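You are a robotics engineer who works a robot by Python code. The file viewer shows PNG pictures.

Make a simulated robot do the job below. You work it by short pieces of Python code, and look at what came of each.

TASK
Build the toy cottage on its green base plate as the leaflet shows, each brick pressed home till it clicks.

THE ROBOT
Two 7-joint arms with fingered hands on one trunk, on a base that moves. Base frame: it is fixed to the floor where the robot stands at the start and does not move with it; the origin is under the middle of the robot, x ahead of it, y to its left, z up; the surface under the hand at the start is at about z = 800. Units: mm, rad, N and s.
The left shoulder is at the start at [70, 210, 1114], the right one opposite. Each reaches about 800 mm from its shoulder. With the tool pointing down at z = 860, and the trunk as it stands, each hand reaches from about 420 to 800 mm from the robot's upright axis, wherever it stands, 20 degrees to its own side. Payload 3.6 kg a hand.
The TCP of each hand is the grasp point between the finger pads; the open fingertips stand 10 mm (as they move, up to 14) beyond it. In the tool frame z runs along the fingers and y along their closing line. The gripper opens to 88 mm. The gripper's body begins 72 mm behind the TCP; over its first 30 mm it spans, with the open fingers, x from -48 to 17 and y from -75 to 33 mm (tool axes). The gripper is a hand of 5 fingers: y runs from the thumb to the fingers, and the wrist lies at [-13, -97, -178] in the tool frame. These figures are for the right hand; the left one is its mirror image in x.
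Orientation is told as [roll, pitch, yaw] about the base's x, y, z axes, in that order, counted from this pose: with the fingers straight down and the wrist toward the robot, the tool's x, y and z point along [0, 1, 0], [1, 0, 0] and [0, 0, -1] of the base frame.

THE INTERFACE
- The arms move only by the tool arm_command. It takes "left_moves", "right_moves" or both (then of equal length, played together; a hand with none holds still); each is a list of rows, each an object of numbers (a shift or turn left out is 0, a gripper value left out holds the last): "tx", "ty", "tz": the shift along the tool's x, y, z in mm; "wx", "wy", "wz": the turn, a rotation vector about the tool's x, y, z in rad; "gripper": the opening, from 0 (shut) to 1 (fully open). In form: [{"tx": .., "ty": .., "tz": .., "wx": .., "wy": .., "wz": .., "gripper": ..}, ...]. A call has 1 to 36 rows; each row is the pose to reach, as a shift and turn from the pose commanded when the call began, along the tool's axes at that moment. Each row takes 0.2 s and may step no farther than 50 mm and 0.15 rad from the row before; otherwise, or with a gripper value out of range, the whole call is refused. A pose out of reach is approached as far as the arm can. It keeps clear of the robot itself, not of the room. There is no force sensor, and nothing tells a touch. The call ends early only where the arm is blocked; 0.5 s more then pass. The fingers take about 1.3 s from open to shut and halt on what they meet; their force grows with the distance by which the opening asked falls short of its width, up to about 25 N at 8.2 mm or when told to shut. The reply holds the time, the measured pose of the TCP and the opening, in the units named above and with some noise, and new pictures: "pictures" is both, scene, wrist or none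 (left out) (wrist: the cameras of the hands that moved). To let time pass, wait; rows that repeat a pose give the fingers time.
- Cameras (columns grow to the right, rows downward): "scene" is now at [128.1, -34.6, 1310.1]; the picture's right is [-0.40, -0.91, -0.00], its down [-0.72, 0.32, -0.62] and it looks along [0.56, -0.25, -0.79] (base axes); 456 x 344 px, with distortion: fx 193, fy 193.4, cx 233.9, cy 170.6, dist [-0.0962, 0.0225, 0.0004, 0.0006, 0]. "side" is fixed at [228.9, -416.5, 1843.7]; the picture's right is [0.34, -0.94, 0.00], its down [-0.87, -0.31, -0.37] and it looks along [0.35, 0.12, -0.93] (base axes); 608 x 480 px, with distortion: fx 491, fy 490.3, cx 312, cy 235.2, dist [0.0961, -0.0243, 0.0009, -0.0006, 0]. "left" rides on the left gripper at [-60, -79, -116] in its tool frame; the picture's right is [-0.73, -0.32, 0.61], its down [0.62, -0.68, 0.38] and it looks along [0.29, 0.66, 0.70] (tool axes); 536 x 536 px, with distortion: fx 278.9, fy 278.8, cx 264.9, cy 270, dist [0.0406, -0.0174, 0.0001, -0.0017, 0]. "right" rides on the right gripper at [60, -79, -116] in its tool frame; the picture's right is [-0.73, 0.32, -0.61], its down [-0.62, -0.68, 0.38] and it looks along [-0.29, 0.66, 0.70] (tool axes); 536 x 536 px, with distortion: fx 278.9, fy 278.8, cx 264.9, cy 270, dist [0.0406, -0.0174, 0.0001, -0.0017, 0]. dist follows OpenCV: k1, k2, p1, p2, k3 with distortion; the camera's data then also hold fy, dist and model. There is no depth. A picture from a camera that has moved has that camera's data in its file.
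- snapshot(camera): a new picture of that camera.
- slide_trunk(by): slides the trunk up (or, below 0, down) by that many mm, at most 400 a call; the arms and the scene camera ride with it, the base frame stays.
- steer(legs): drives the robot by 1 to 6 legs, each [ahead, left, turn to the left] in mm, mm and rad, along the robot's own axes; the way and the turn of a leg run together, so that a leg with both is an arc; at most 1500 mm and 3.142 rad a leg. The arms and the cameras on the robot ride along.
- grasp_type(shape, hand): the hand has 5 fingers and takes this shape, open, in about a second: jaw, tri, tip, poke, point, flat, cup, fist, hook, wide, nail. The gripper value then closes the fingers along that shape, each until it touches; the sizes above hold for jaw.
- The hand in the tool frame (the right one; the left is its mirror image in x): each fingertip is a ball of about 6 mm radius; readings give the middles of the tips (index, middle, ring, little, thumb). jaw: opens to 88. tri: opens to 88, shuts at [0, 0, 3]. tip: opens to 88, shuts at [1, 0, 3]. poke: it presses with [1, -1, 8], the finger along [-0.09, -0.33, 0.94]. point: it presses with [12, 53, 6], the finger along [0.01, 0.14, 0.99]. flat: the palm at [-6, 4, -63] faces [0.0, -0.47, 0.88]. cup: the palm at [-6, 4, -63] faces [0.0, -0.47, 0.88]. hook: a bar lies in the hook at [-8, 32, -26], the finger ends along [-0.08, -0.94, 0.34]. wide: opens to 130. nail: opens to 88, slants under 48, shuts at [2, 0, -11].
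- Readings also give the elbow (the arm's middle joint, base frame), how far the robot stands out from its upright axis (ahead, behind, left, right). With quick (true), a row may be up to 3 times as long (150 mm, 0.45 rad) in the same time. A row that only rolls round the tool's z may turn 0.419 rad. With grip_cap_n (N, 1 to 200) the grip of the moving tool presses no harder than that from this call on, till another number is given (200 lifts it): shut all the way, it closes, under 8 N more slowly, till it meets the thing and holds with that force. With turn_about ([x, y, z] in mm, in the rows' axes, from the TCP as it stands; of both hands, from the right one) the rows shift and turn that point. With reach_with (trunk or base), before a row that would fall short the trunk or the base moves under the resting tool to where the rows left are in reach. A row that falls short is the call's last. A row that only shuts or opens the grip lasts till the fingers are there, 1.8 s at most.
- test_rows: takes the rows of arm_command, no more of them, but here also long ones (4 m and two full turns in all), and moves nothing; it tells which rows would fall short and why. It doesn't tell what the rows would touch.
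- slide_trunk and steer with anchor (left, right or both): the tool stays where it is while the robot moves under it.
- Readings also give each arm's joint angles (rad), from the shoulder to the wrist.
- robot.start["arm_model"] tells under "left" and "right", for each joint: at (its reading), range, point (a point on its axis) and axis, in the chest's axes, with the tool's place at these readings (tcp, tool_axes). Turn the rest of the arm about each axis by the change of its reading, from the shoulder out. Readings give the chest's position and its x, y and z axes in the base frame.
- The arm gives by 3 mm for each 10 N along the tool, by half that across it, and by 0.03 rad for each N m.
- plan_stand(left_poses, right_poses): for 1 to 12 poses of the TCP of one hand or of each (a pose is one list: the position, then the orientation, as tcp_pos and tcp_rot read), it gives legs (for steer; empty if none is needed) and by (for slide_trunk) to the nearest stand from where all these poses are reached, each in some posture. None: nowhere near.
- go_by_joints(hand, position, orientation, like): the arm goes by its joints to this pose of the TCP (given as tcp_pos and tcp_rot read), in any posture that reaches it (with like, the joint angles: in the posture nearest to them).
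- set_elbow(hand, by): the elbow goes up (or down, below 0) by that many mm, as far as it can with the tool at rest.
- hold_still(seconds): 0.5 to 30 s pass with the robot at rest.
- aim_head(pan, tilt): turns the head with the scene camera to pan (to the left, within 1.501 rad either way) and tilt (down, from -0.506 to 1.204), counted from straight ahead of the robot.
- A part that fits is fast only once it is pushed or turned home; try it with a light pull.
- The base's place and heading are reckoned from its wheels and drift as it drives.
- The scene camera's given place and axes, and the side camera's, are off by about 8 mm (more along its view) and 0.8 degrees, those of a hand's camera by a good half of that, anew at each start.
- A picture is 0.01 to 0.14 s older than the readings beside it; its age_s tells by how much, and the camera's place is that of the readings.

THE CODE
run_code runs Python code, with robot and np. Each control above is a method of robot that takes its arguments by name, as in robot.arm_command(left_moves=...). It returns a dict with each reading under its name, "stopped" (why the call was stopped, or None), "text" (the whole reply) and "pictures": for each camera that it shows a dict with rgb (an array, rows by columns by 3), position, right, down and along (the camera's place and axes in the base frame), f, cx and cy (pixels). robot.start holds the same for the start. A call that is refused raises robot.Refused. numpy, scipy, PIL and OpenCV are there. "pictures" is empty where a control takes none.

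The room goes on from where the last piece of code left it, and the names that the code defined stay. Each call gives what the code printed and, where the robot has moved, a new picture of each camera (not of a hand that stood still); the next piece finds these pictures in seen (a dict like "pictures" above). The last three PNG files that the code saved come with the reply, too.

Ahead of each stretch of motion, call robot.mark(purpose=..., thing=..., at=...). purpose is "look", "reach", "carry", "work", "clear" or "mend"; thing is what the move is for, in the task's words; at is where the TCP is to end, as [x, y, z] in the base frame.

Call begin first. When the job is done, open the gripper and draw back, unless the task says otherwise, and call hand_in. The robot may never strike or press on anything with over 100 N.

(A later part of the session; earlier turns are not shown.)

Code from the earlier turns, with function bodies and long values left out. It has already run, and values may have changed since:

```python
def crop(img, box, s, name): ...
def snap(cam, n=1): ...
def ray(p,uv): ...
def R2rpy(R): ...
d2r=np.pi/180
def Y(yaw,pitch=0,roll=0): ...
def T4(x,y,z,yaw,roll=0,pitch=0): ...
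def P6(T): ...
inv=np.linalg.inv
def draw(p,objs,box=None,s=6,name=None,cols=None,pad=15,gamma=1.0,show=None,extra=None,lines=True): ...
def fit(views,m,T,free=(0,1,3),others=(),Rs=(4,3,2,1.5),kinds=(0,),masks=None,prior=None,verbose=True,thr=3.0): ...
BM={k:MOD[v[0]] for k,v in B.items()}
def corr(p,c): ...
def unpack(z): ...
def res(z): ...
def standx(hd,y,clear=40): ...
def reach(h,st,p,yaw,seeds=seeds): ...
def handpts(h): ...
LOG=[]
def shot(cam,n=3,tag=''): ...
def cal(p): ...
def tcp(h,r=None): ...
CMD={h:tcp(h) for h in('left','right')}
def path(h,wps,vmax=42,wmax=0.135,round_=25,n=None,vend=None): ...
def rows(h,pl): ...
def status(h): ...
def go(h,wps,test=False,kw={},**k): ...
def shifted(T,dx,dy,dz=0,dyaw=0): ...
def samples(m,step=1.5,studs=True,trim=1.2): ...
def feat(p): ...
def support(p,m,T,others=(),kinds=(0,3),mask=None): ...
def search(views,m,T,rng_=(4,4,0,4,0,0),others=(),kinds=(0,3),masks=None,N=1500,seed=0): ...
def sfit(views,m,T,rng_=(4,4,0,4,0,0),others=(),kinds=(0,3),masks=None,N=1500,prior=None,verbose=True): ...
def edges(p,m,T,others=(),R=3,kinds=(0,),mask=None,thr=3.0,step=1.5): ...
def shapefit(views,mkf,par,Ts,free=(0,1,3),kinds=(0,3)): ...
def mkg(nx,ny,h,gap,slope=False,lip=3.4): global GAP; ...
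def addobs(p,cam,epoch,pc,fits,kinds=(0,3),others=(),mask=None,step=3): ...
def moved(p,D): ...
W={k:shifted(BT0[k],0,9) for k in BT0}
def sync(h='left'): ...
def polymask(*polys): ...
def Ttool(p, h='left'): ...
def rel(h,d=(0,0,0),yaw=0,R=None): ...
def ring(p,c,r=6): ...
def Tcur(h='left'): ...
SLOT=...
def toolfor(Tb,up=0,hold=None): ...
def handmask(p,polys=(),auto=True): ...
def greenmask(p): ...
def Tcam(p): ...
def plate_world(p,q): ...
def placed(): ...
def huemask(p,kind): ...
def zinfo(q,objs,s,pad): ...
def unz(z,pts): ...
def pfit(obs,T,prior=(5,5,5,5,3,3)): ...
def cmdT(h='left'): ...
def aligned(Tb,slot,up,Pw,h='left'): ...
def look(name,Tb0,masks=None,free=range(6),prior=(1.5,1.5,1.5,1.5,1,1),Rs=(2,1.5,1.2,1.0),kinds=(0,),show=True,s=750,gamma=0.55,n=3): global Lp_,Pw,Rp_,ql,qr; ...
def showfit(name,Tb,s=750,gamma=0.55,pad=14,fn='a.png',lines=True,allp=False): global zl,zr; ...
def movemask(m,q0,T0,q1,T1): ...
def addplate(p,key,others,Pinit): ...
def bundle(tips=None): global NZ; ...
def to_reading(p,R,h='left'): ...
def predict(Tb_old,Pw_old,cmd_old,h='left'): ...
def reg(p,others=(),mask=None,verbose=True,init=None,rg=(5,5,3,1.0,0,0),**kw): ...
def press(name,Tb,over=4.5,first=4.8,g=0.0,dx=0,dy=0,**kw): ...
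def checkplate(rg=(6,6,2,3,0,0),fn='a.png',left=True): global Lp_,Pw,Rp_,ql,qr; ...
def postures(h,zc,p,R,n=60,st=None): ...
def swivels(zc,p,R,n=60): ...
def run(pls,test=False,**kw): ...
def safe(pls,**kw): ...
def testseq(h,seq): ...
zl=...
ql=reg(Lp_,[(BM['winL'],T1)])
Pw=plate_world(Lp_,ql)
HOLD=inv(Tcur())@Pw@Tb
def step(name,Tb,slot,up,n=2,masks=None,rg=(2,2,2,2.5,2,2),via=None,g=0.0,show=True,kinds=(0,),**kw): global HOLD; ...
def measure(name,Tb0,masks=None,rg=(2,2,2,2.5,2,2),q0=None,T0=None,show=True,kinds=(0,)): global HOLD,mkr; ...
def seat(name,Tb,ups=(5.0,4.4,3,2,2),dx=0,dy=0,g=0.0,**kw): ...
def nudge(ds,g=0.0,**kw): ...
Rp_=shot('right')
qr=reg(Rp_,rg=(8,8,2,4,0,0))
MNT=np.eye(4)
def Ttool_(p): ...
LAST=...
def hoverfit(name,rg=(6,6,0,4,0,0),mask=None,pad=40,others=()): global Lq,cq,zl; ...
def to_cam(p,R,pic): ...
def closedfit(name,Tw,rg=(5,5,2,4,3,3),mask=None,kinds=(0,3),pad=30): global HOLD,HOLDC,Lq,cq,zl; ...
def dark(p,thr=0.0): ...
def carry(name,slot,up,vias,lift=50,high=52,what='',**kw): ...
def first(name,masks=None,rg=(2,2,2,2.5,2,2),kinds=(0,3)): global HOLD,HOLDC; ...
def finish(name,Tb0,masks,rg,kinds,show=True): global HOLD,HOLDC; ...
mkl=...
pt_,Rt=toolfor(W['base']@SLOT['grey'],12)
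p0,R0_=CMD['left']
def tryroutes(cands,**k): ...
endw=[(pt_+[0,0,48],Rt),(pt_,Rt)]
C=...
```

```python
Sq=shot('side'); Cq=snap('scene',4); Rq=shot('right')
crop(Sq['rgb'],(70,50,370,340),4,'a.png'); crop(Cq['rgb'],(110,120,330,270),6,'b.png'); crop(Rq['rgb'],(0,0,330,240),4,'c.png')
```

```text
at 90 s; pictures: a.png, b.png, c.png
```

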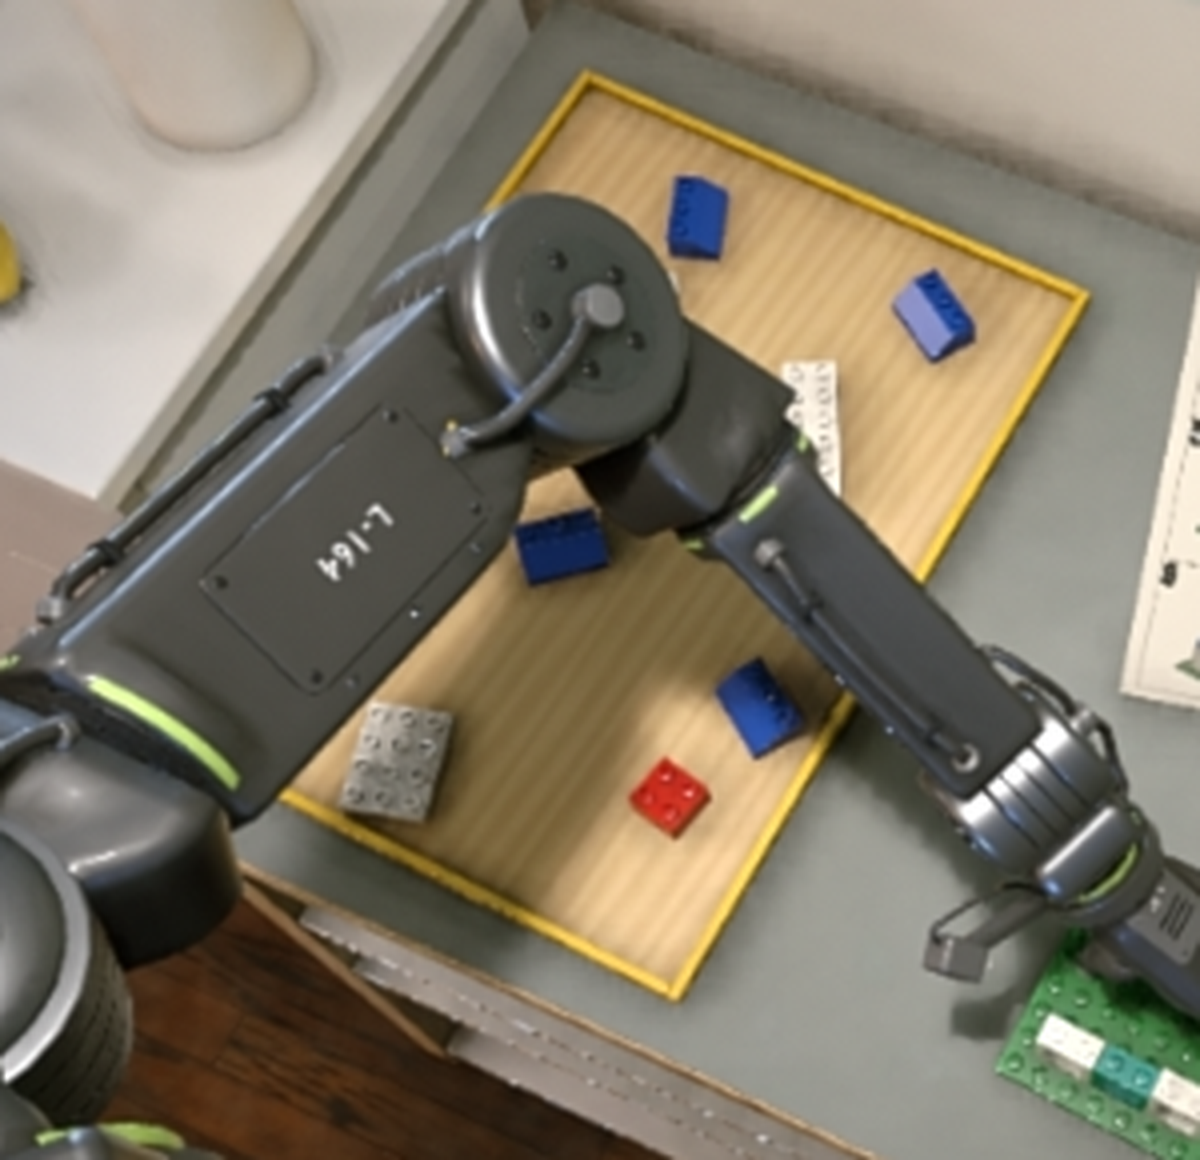

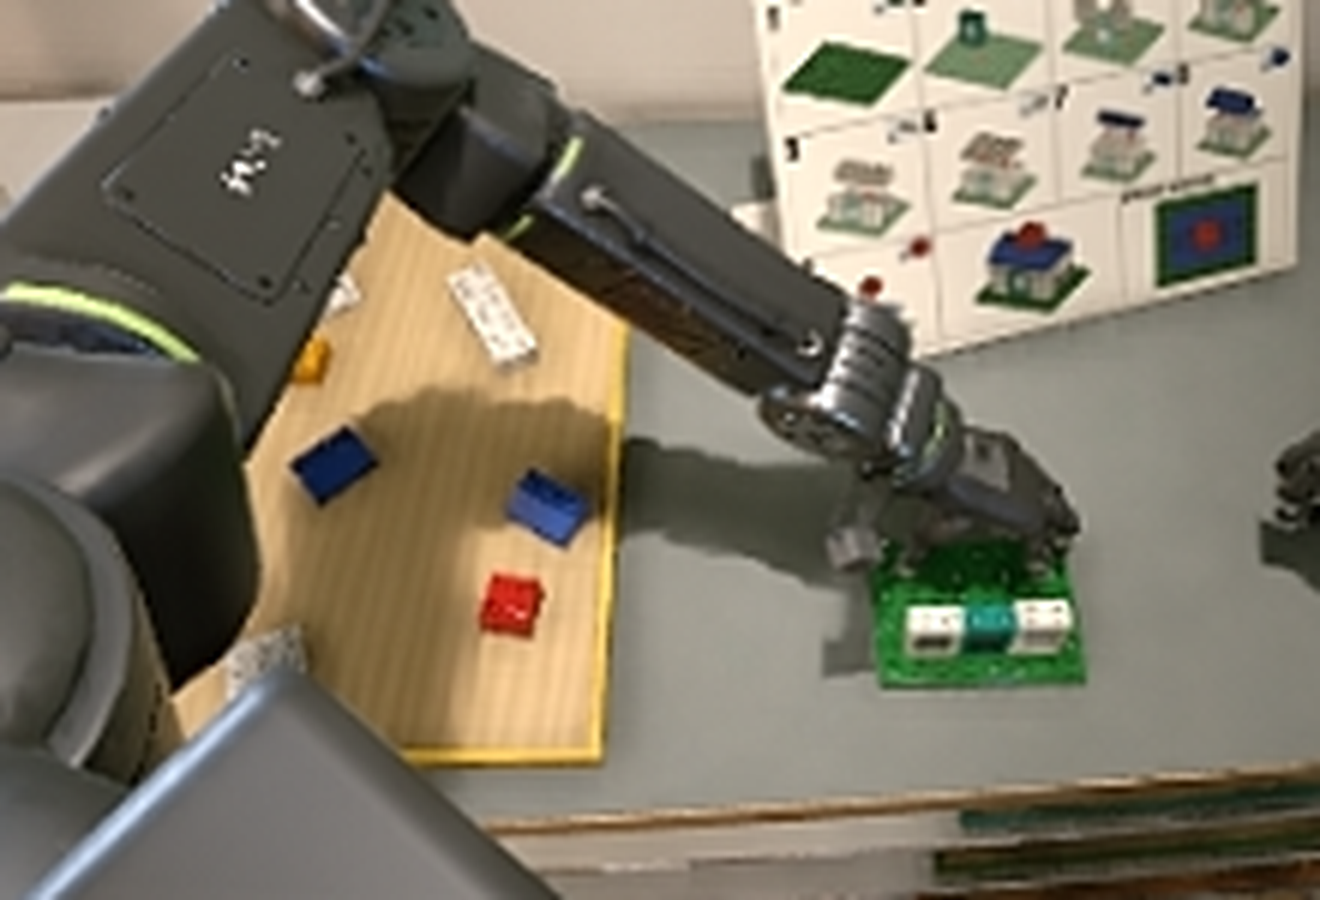

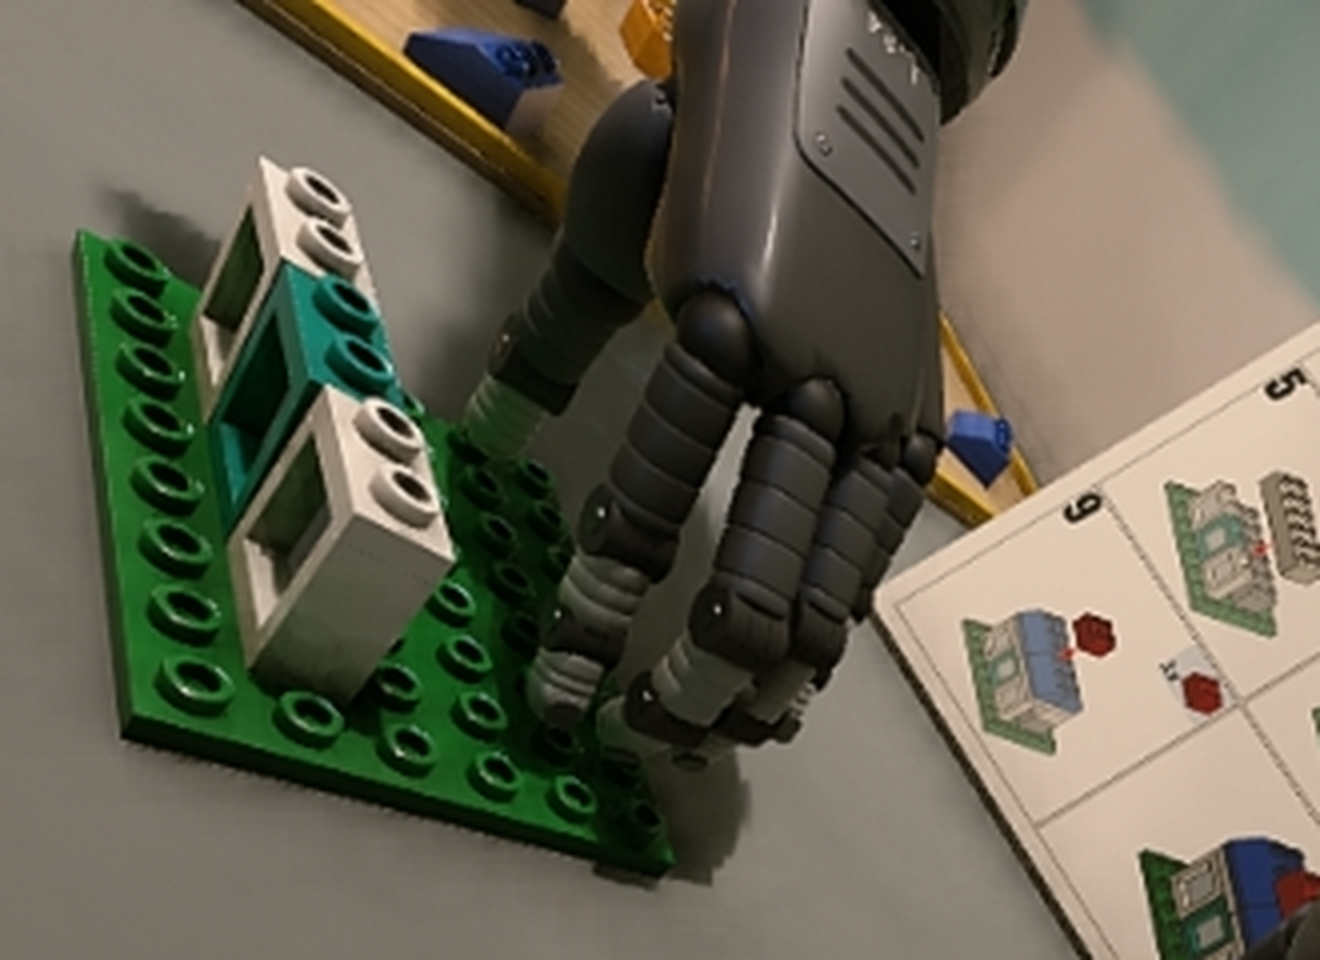

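```python
robot.mark(purpose='mend',thing='grey brick, which slipped out of the grip',at=[650,95,875])
sync(); p0,R0_=CMD['left']
C=[[(p0+[0,0,55],R0_,0.7),((530,-250,888),Y(-80),0.8),((590,-50,888),Y(-45),114/130),((650,95,880),Y(-15),114/130)]]
if safe({'left':path('left',C[0])}):
    Lq=shot('left'); cq=cal(Lq); draw(cq,[(BM[k],W[k]) for k in('grey','orange','plF','s3')],box=(150,0,536,536),s=2.2,name='a.png'); zl=draw.last
```

```text
16 rows: every row is in reach
left fingertips at the last pose, as now bent (base frame): [[687.0, 81.0, 873.0], [694.0, 92.0, 874.0], [698.0, 106.0, 878.0], [700.0, 118.0, 891.0], [606.0, 106.0, 875.0]]
left at [649.   94.7 879.2] rpy [ -0.4    0.06 -15.13] err [-1.  -0.3 -0.8] [-0.37  0.16 -0.13] open 107.9 q [ 1.38  2.   -2.24  1.71  0.51 -0.15  1.2 ] chest z 1276.5 t 94.8
at 95 s; pictures: scene, left, side, a.png
```

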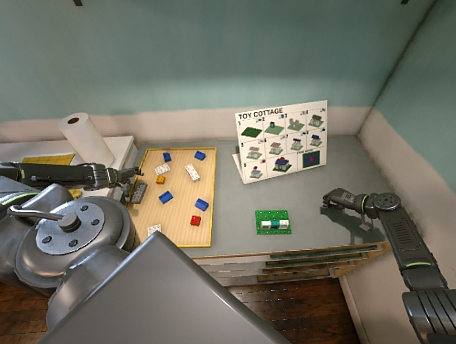

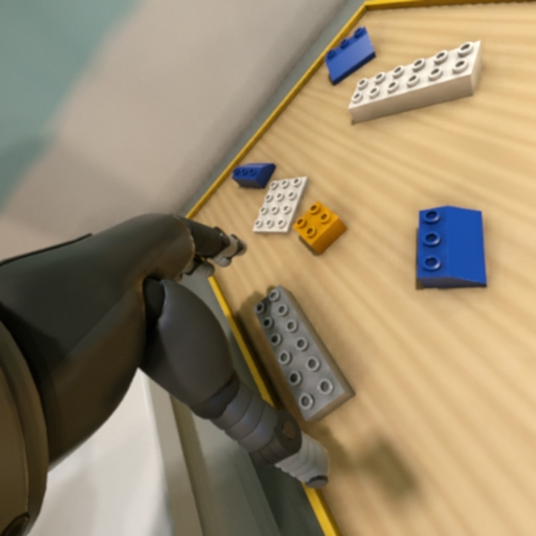

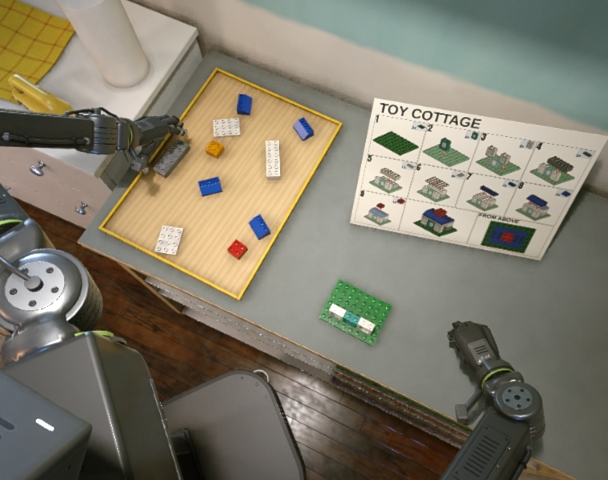

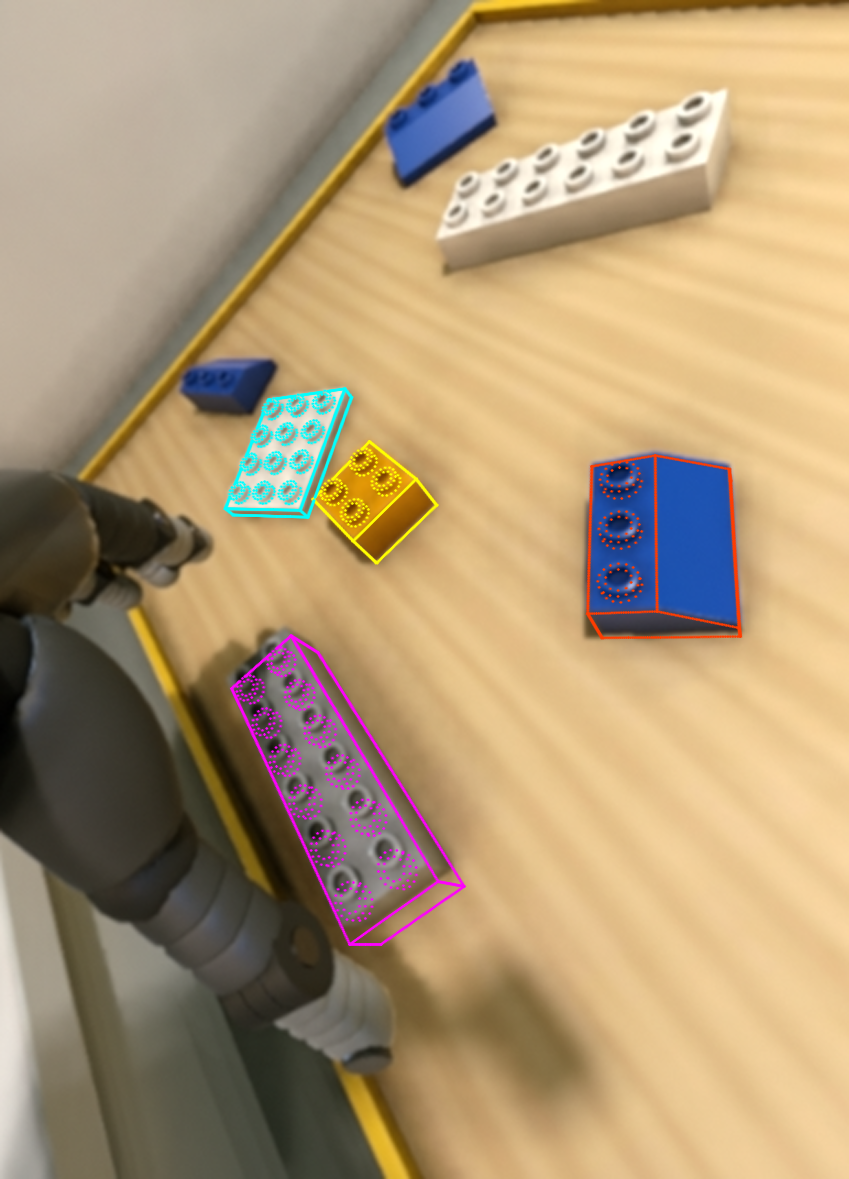

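```python
print(LAST['left_fingertips'])
W['grey']=shifted(W['grey'],7,0); Tw=hoverfit('grey',rg=(6,6,0,4,0,0))
pc_=[p for p in LOG if p['tag']=='grey closed'][-1]
im=(255*(pc_['rgb']/255.)**0.6).astype(np.uint8); crop(im,(160,200,300,330),8,'b.png')
im=(255*(Lq['rgb']/255.)**0.6).astype(np.uint8); crop(im,(160,200,300,330),8,'c.png')
```

```text
[[-5.1, 62.8, -4.3], [9.4, 63.8, -5.3], [22.8, 62.9, -6.7], [35.5, 59.4, -25.3], [-0.3, -62.5, -6.2]]
fit [667.47 107.27 801.55 -11.03   0.     0.  ] n [395] med 0.19
expected [669.5 108.5 801.5 -11.2   0.    0. ]
at 95 s; pictures: a.png, b.png, c.png
```

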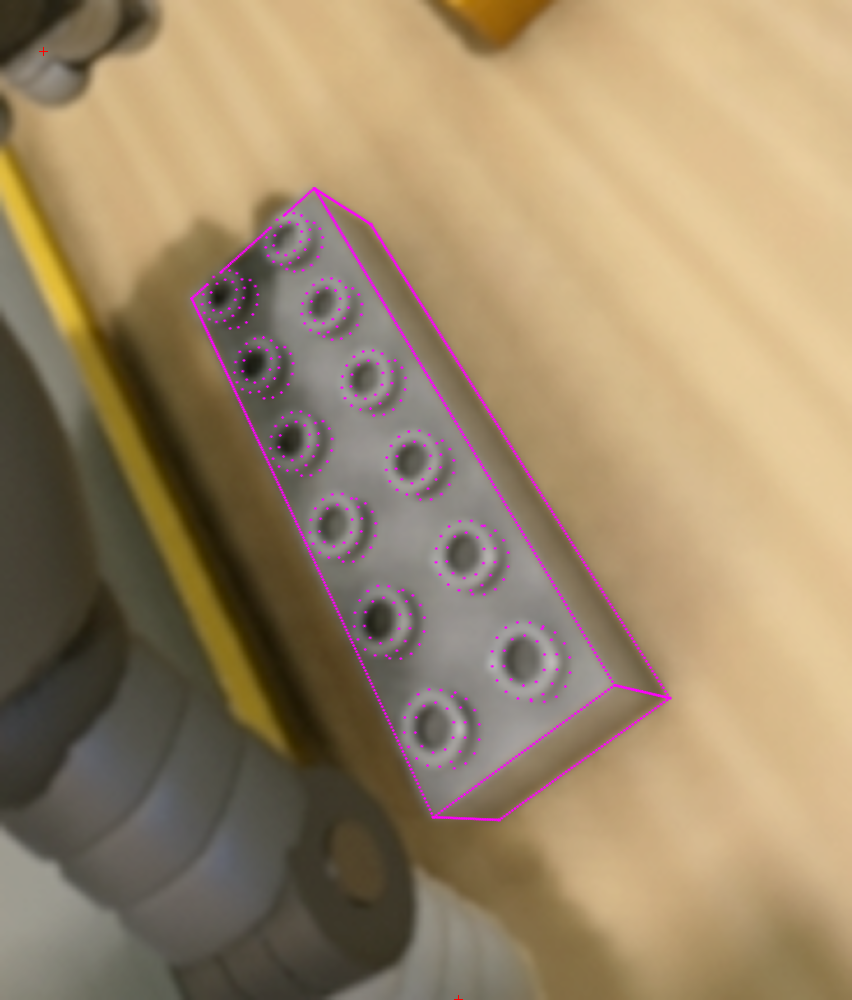

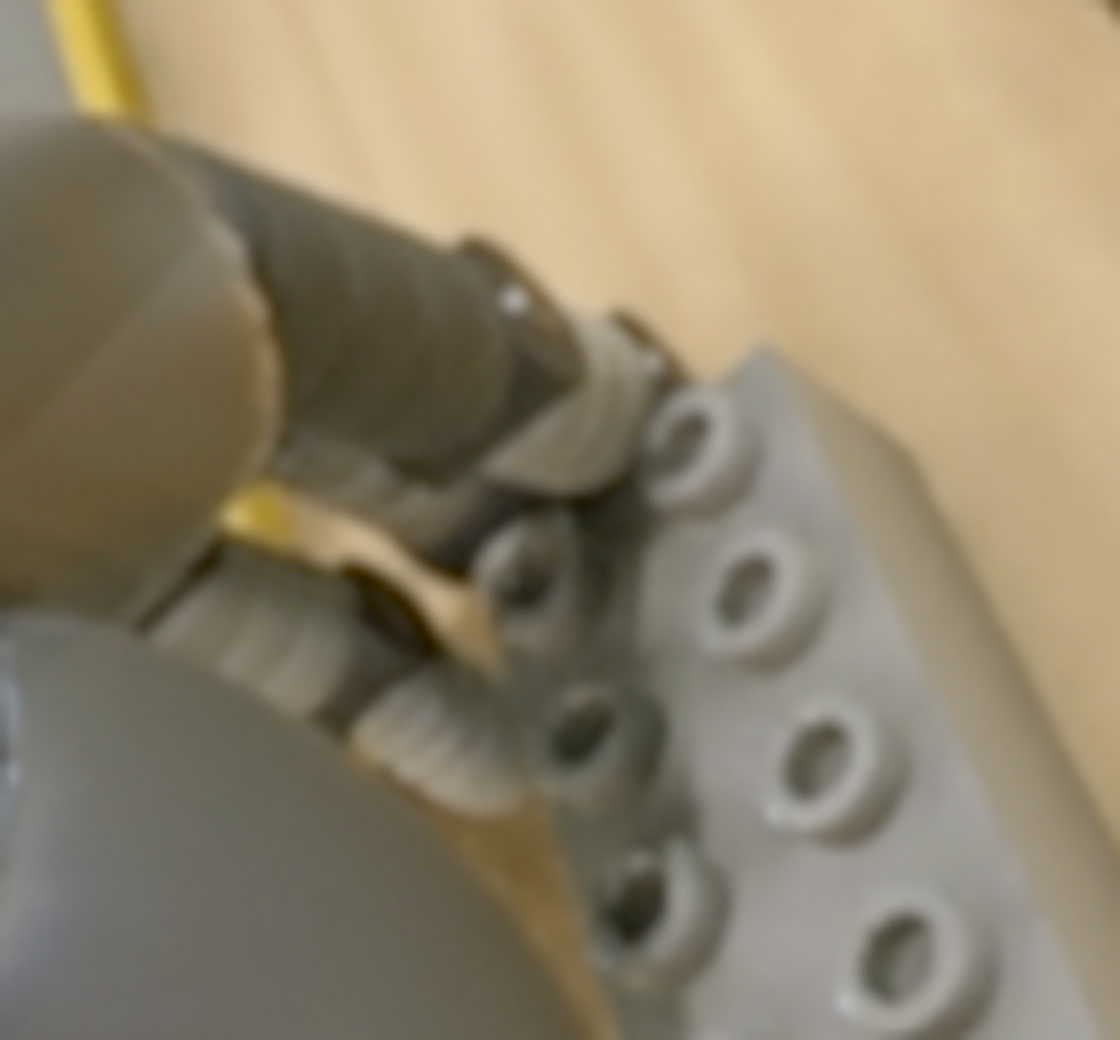

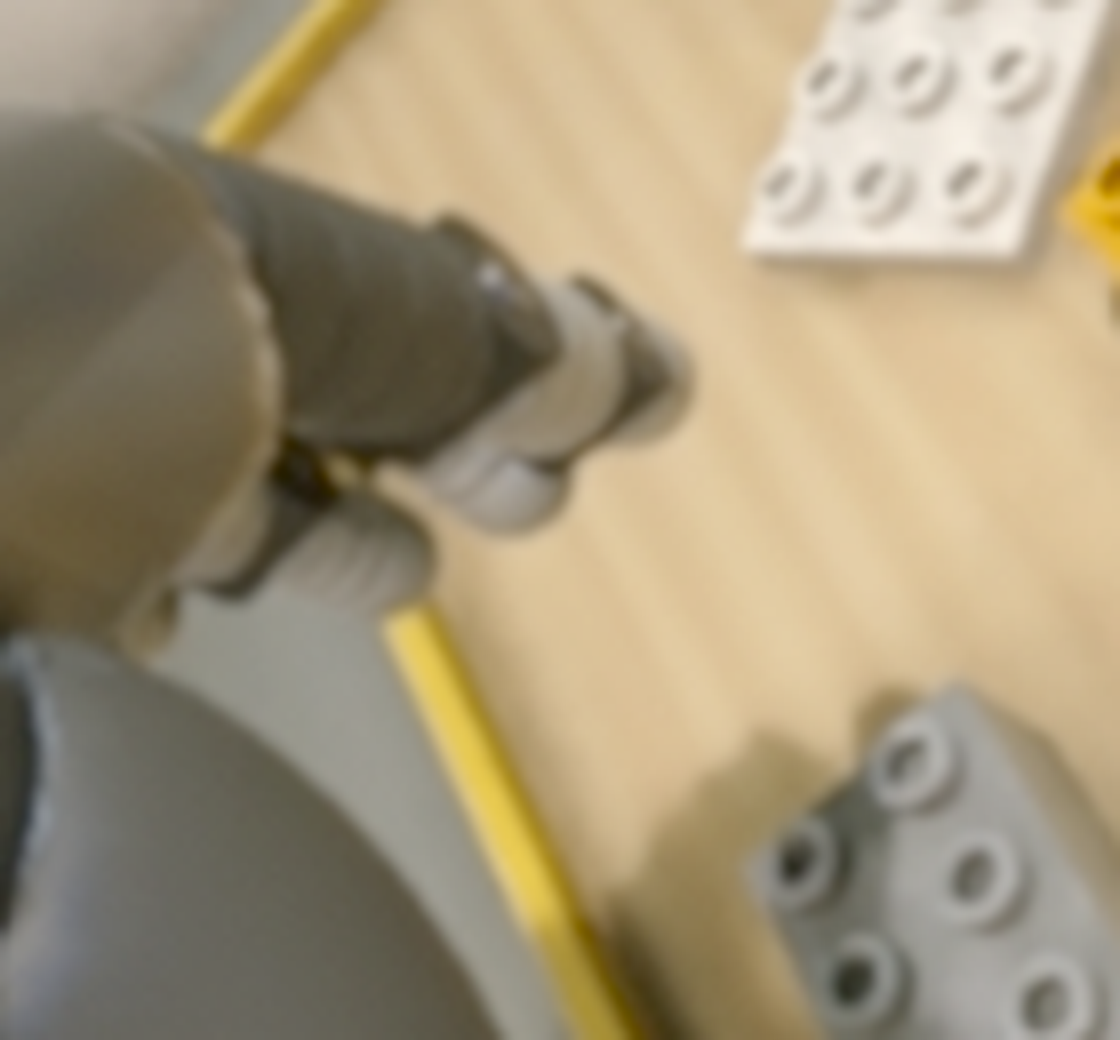

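```python
def toolpt(pic,uv,x):
    q=moved(cal(pic),inv(Ttool_(pic))); d=ray(q,uv); t=(x-q['position'][0])/d[:,0]; return (q['position']+d*t[:,None]).round(1)
print('closed: index PIP, DIP',toolpt(pc_,[(225,237.5),(241.3,245)],-12),'thumb IP',toolpt(pc_,[(296,424)],-8), pc_['read']['left_fingertips'])
print('open  : index PIP, DIP',toolpt(Lq,[(222,235.5),(237,240.5)],-12),'thumb IP',toolpt(Lq,[(286,433)],-8))
for tag in('door closed','winL hover'):
    p_=[p for p in LOG if p['tag']==tag][-1]; print(tag,p_['read']['left_fingertips'])
im=(255*(pc_['rgb']/255.)**0.6).astype(np.uint8); crop(im,(200,340,360,480),7,'a.png')
p_=[p for p in LOG if p['tag']=='winL hover'][-1]; im=(255*(p_['rgb']/255.)**0.6).astype(np.uint8); crop(im,(170,220,320,420),6,'b.png')
```

```text
closed: index PIP, DIP [[-12.   41.1 -29.6]
 [-12.   45.6 -14.4]] thumb IP [[ -8.  -53.8 -21.1]] [[-4.7, 54.7, -0.2], [8.8, 50.6, 2.1], [23.2, 43.9, -0.1], [35.6, 44.3, -14.1], [0.1, -54.4, -1.7]]
open  : index PIP, DIP [[-12.   41.  -31.9]
 [-12.   47.6 -17.5]] thumb IP [[ -8.  -56.6 -29.2]]
door closed [[-1.1, 18.6, 2.7], [6.6, -3.4, -44.8], [20.0, -5.7, -51.2], [29.4, -7.5, -56.2], [0.0, -17.6, 1.5]]
winL hover [[-0.7, 24.1, 3.1], [6.7, -3.2, -40.0], [21.5, -5.8, -46.1], [30.4, -6.5, -51.2], [0.5, -24.0, 2.6]]
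at 95 s; pictures: a.png, b.png
```

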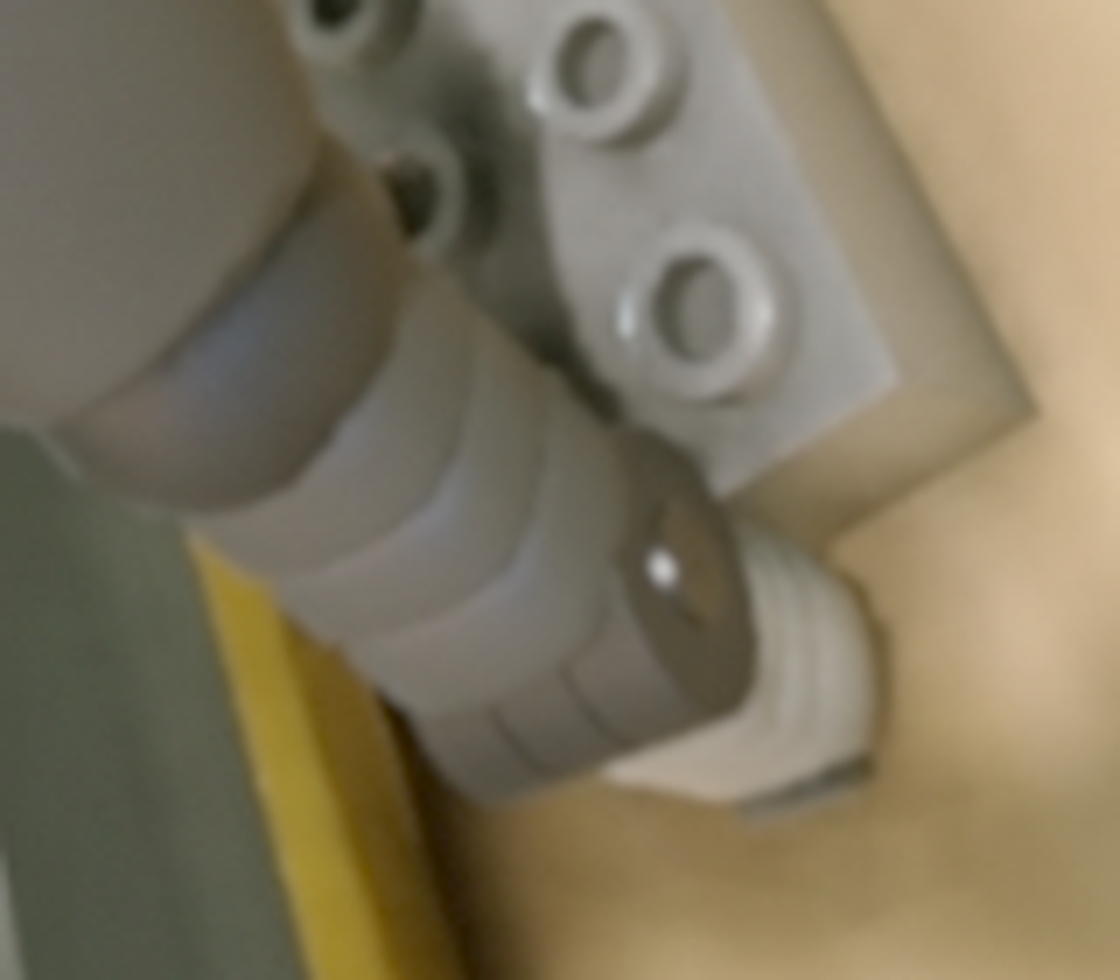

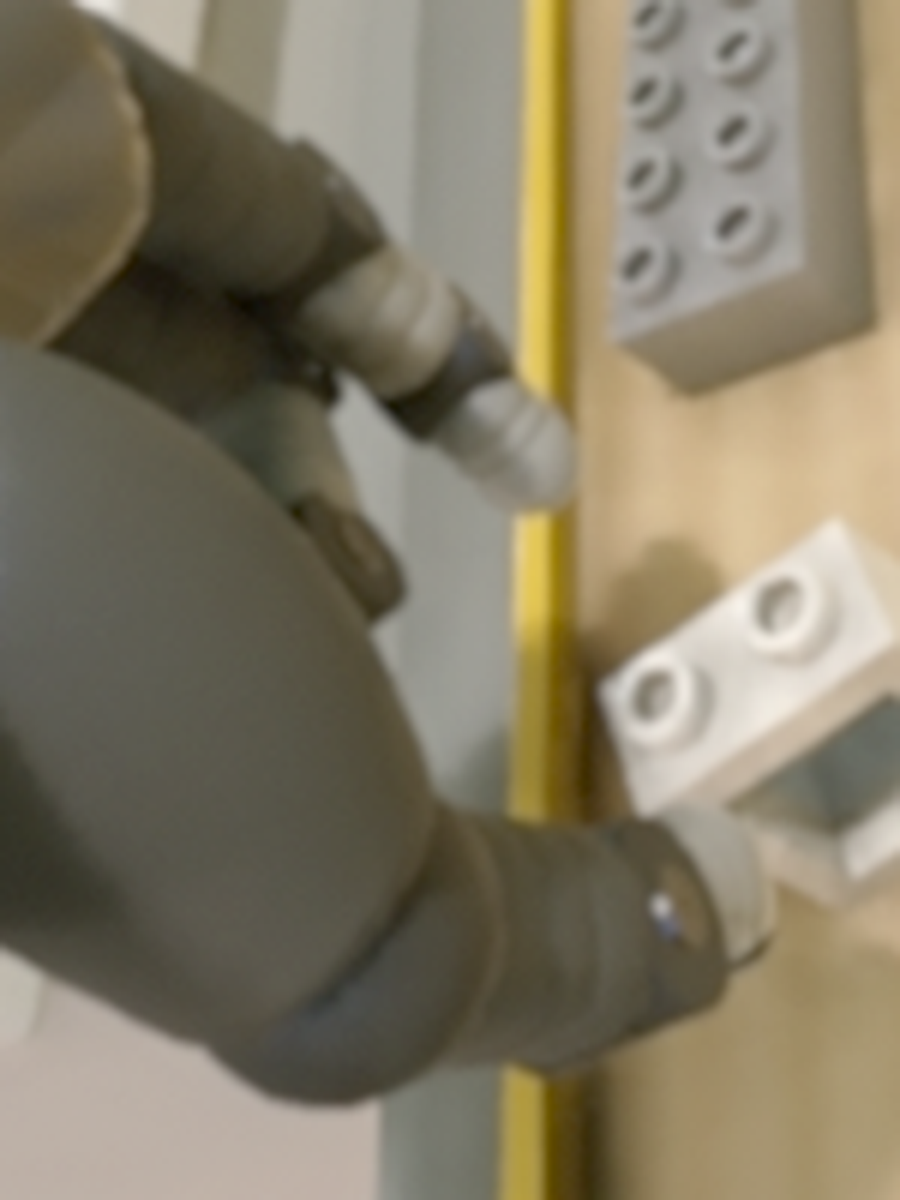

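```python
for i,p in enumerate(LOG[-16:]): print(len(LOG)-16+i,p['cam'],p['tag'],p['read'].get('left_opening'),np.round(p['position']))
iL=[i for i,p in enumerate(LOG) if p['cam']=='left' and p['read'].get('left_opening')==38.8][-1]
pL,pR=LOG[iL],LOG[iL-1]
qL=reg(pL,rg=(6,6,3,2,0,0)); qR=reg(pR,rg=(6,6,3,2,0,0))
g=lambda p:(255*(p['rgb']/255.)**0.55).astype(np.uint8)
crop(g(pR),(0,0,200,200),6,'a.png'); crop(g(pL),(170,210,330,420),6,'b.png')
```

```text
61 left  1.2 [ 361. -500.  937.]
62 right  None [ 348. -630.  959.]
63 left  1.0 [ 359. -500.  939.]
64 right  None [ 348. -631.  958.]
65 right  None [ 348. -630.  957.]
66 right  None [ 348. -630.  957.]
67 left  38.8 [ 360. -499.  942.]
68 right  None [ 348. -630.  957.]
69 left grey hover 115.4 [575.  63. 973.]
70 left grey closed 93.4 [574.  66. 929.]
71 left  78.6 [ 446. -334.  941.]
72 right  None [ 349. -630.  958.]
73 side  None [ 229. -416. 1844.]
74 right  None [ 349. -630.  958.]
75 left  107.9 [558.  59. 996.]
76 left grey hover 107.9 [558.  59. 996.]
reg left [ 0.06  0.02  0.01 -0.01  0.02 -0.  ] n 606 med 0.33
reg right [-0.05 -0.03 -0.05  0.01 -0.01  0.  ] n 1173 med 0.25
at 95 s; pictures: a.png, b.png
```

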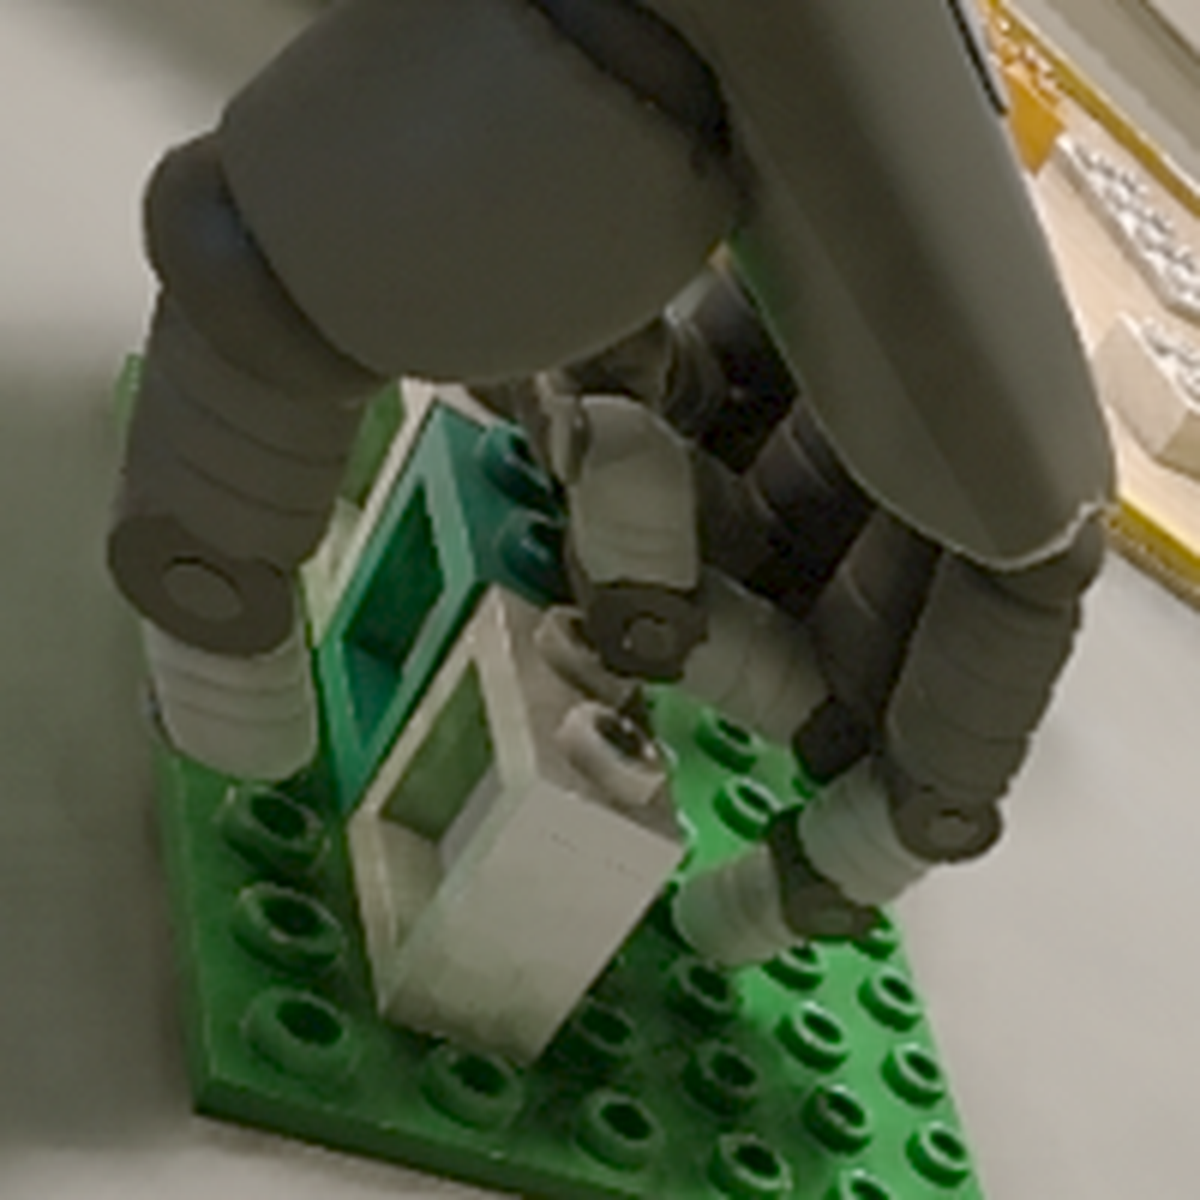

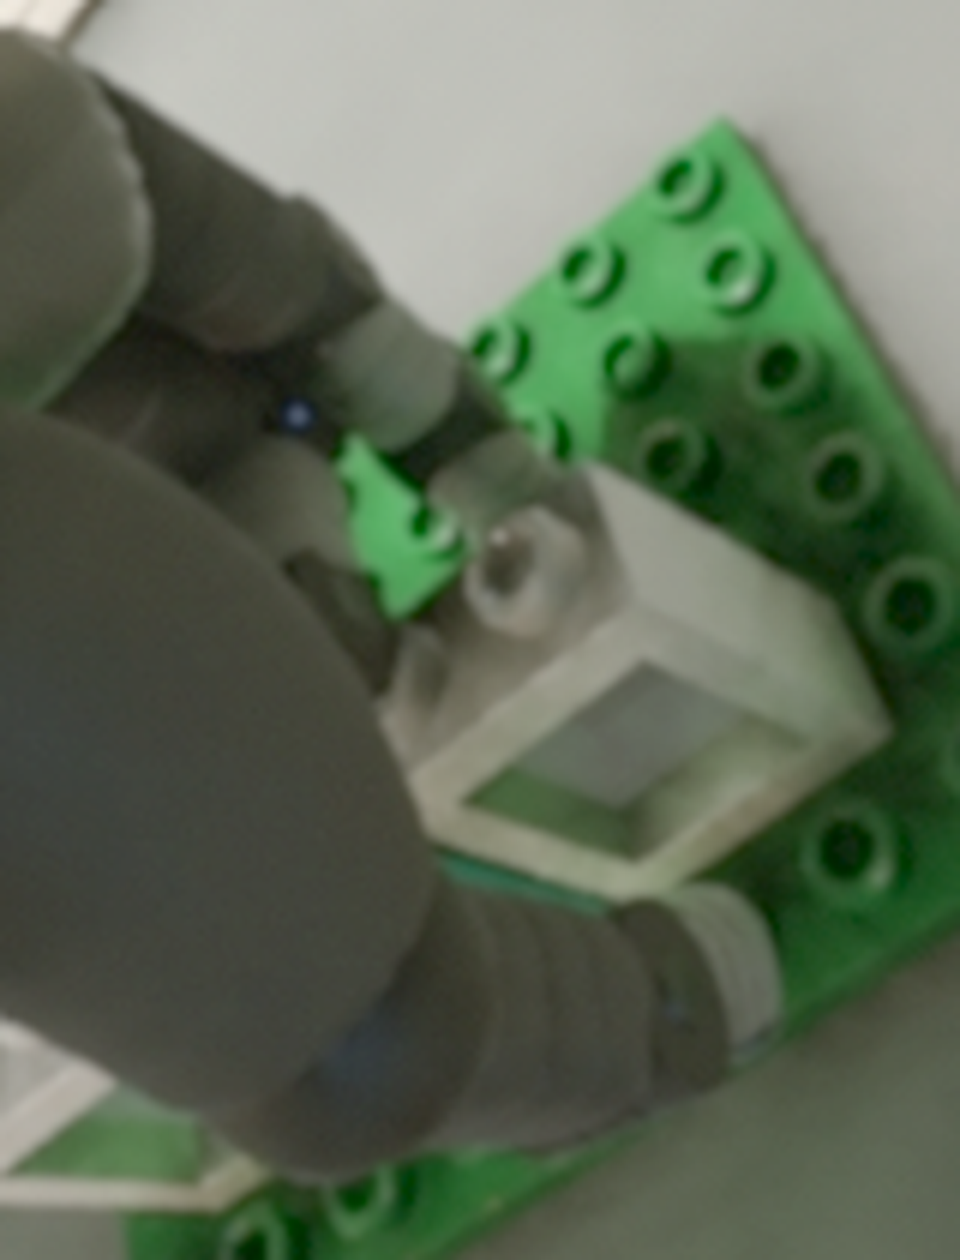

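```python
import inspect
names=[k for k,v in globals().items() if callable(v) and getattr(v,'__module__',None) in (None,'__main__',__name__) and not k.startswith('_')]
from PIL import Image
ims={c:robot.snapshot(camera=c) for c in ['side','scene','left','right']}
def getrgb(r,c): return r['pictures'][c]['rgb']
Image.fromarray(getrgb(ims['side'],'side')).resize((1216,960),Image.LANCZOS).save('a.png')
Image.fromarray(getrgb(ims['left'],'left')).resize((1072,1072),Image.LANCZOS).save('b.png')
Image.fromarray(getrgb(ims['right'],'right')).resize((1072,1072),Image.LANCZOS).save('c.png')
print(ims['left']['text'])
print(LAST['text'])
```

```text
taken
clock: 94.8
left_tcp_pos: [649.0, 94.7, 879.2]
left_tcp_rot: [-0.007, 0.001, -0.264]
left_opening: 107.9
left_shape: wide
left_fingertips: [[-5.1, 62.8, -4.3], [9.4, 63.8, -5.3], [22.8, 62.9, -6.7], [35.5, 59.4, -25.3], [-0.3, -62.5, -6.2]]
left_joint angles: [1.375, 2.0, -2.244, 1.714, 0.51, -0.154, 1.199]
left_elbow: [376.3, 198.3, 1278.9]
right_tcp_pos: [473.1, -615.8, 869.1]
right_tcp_rot: [-0.069, -0.264, 0.681]
right_opening: 0.0
right_shape: jaw
right_fingertips: [[5.5, 2.5, 3.5], [-8.0, 3.2, 1.5], [-23.0, 2.0, 0.8], [-35.8, 3.6, -9.7], [-1.7, 1.5, -0.1]]
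right_joint angles: [0.908, 0.143, -0.897, 0.66, 1.688, -0.998, -1.494]
right_elbow: [110.1, -572.4, 1102.3]
left joints allow a turn about the tool's z of: [1.92, -2.967]
trunk travel left (down, up): [-814.0, 126.0]
robot x, y, heading: [48.8, -181.3, -0.786]
stands out: [655.0, 267.0, 690.0, 306.0]
chest position: [52.3, -182.1, 1276.5]
chest axes: [[0.7055, -0.7087, -0.0018], [0.7087, 0.7055, -0.0017], [0.0025, -0.0001, 1.0]]
head pan, tilt: [0.649, 0.852]
at 95 s; pictures: a.png, b.png, c.png
```

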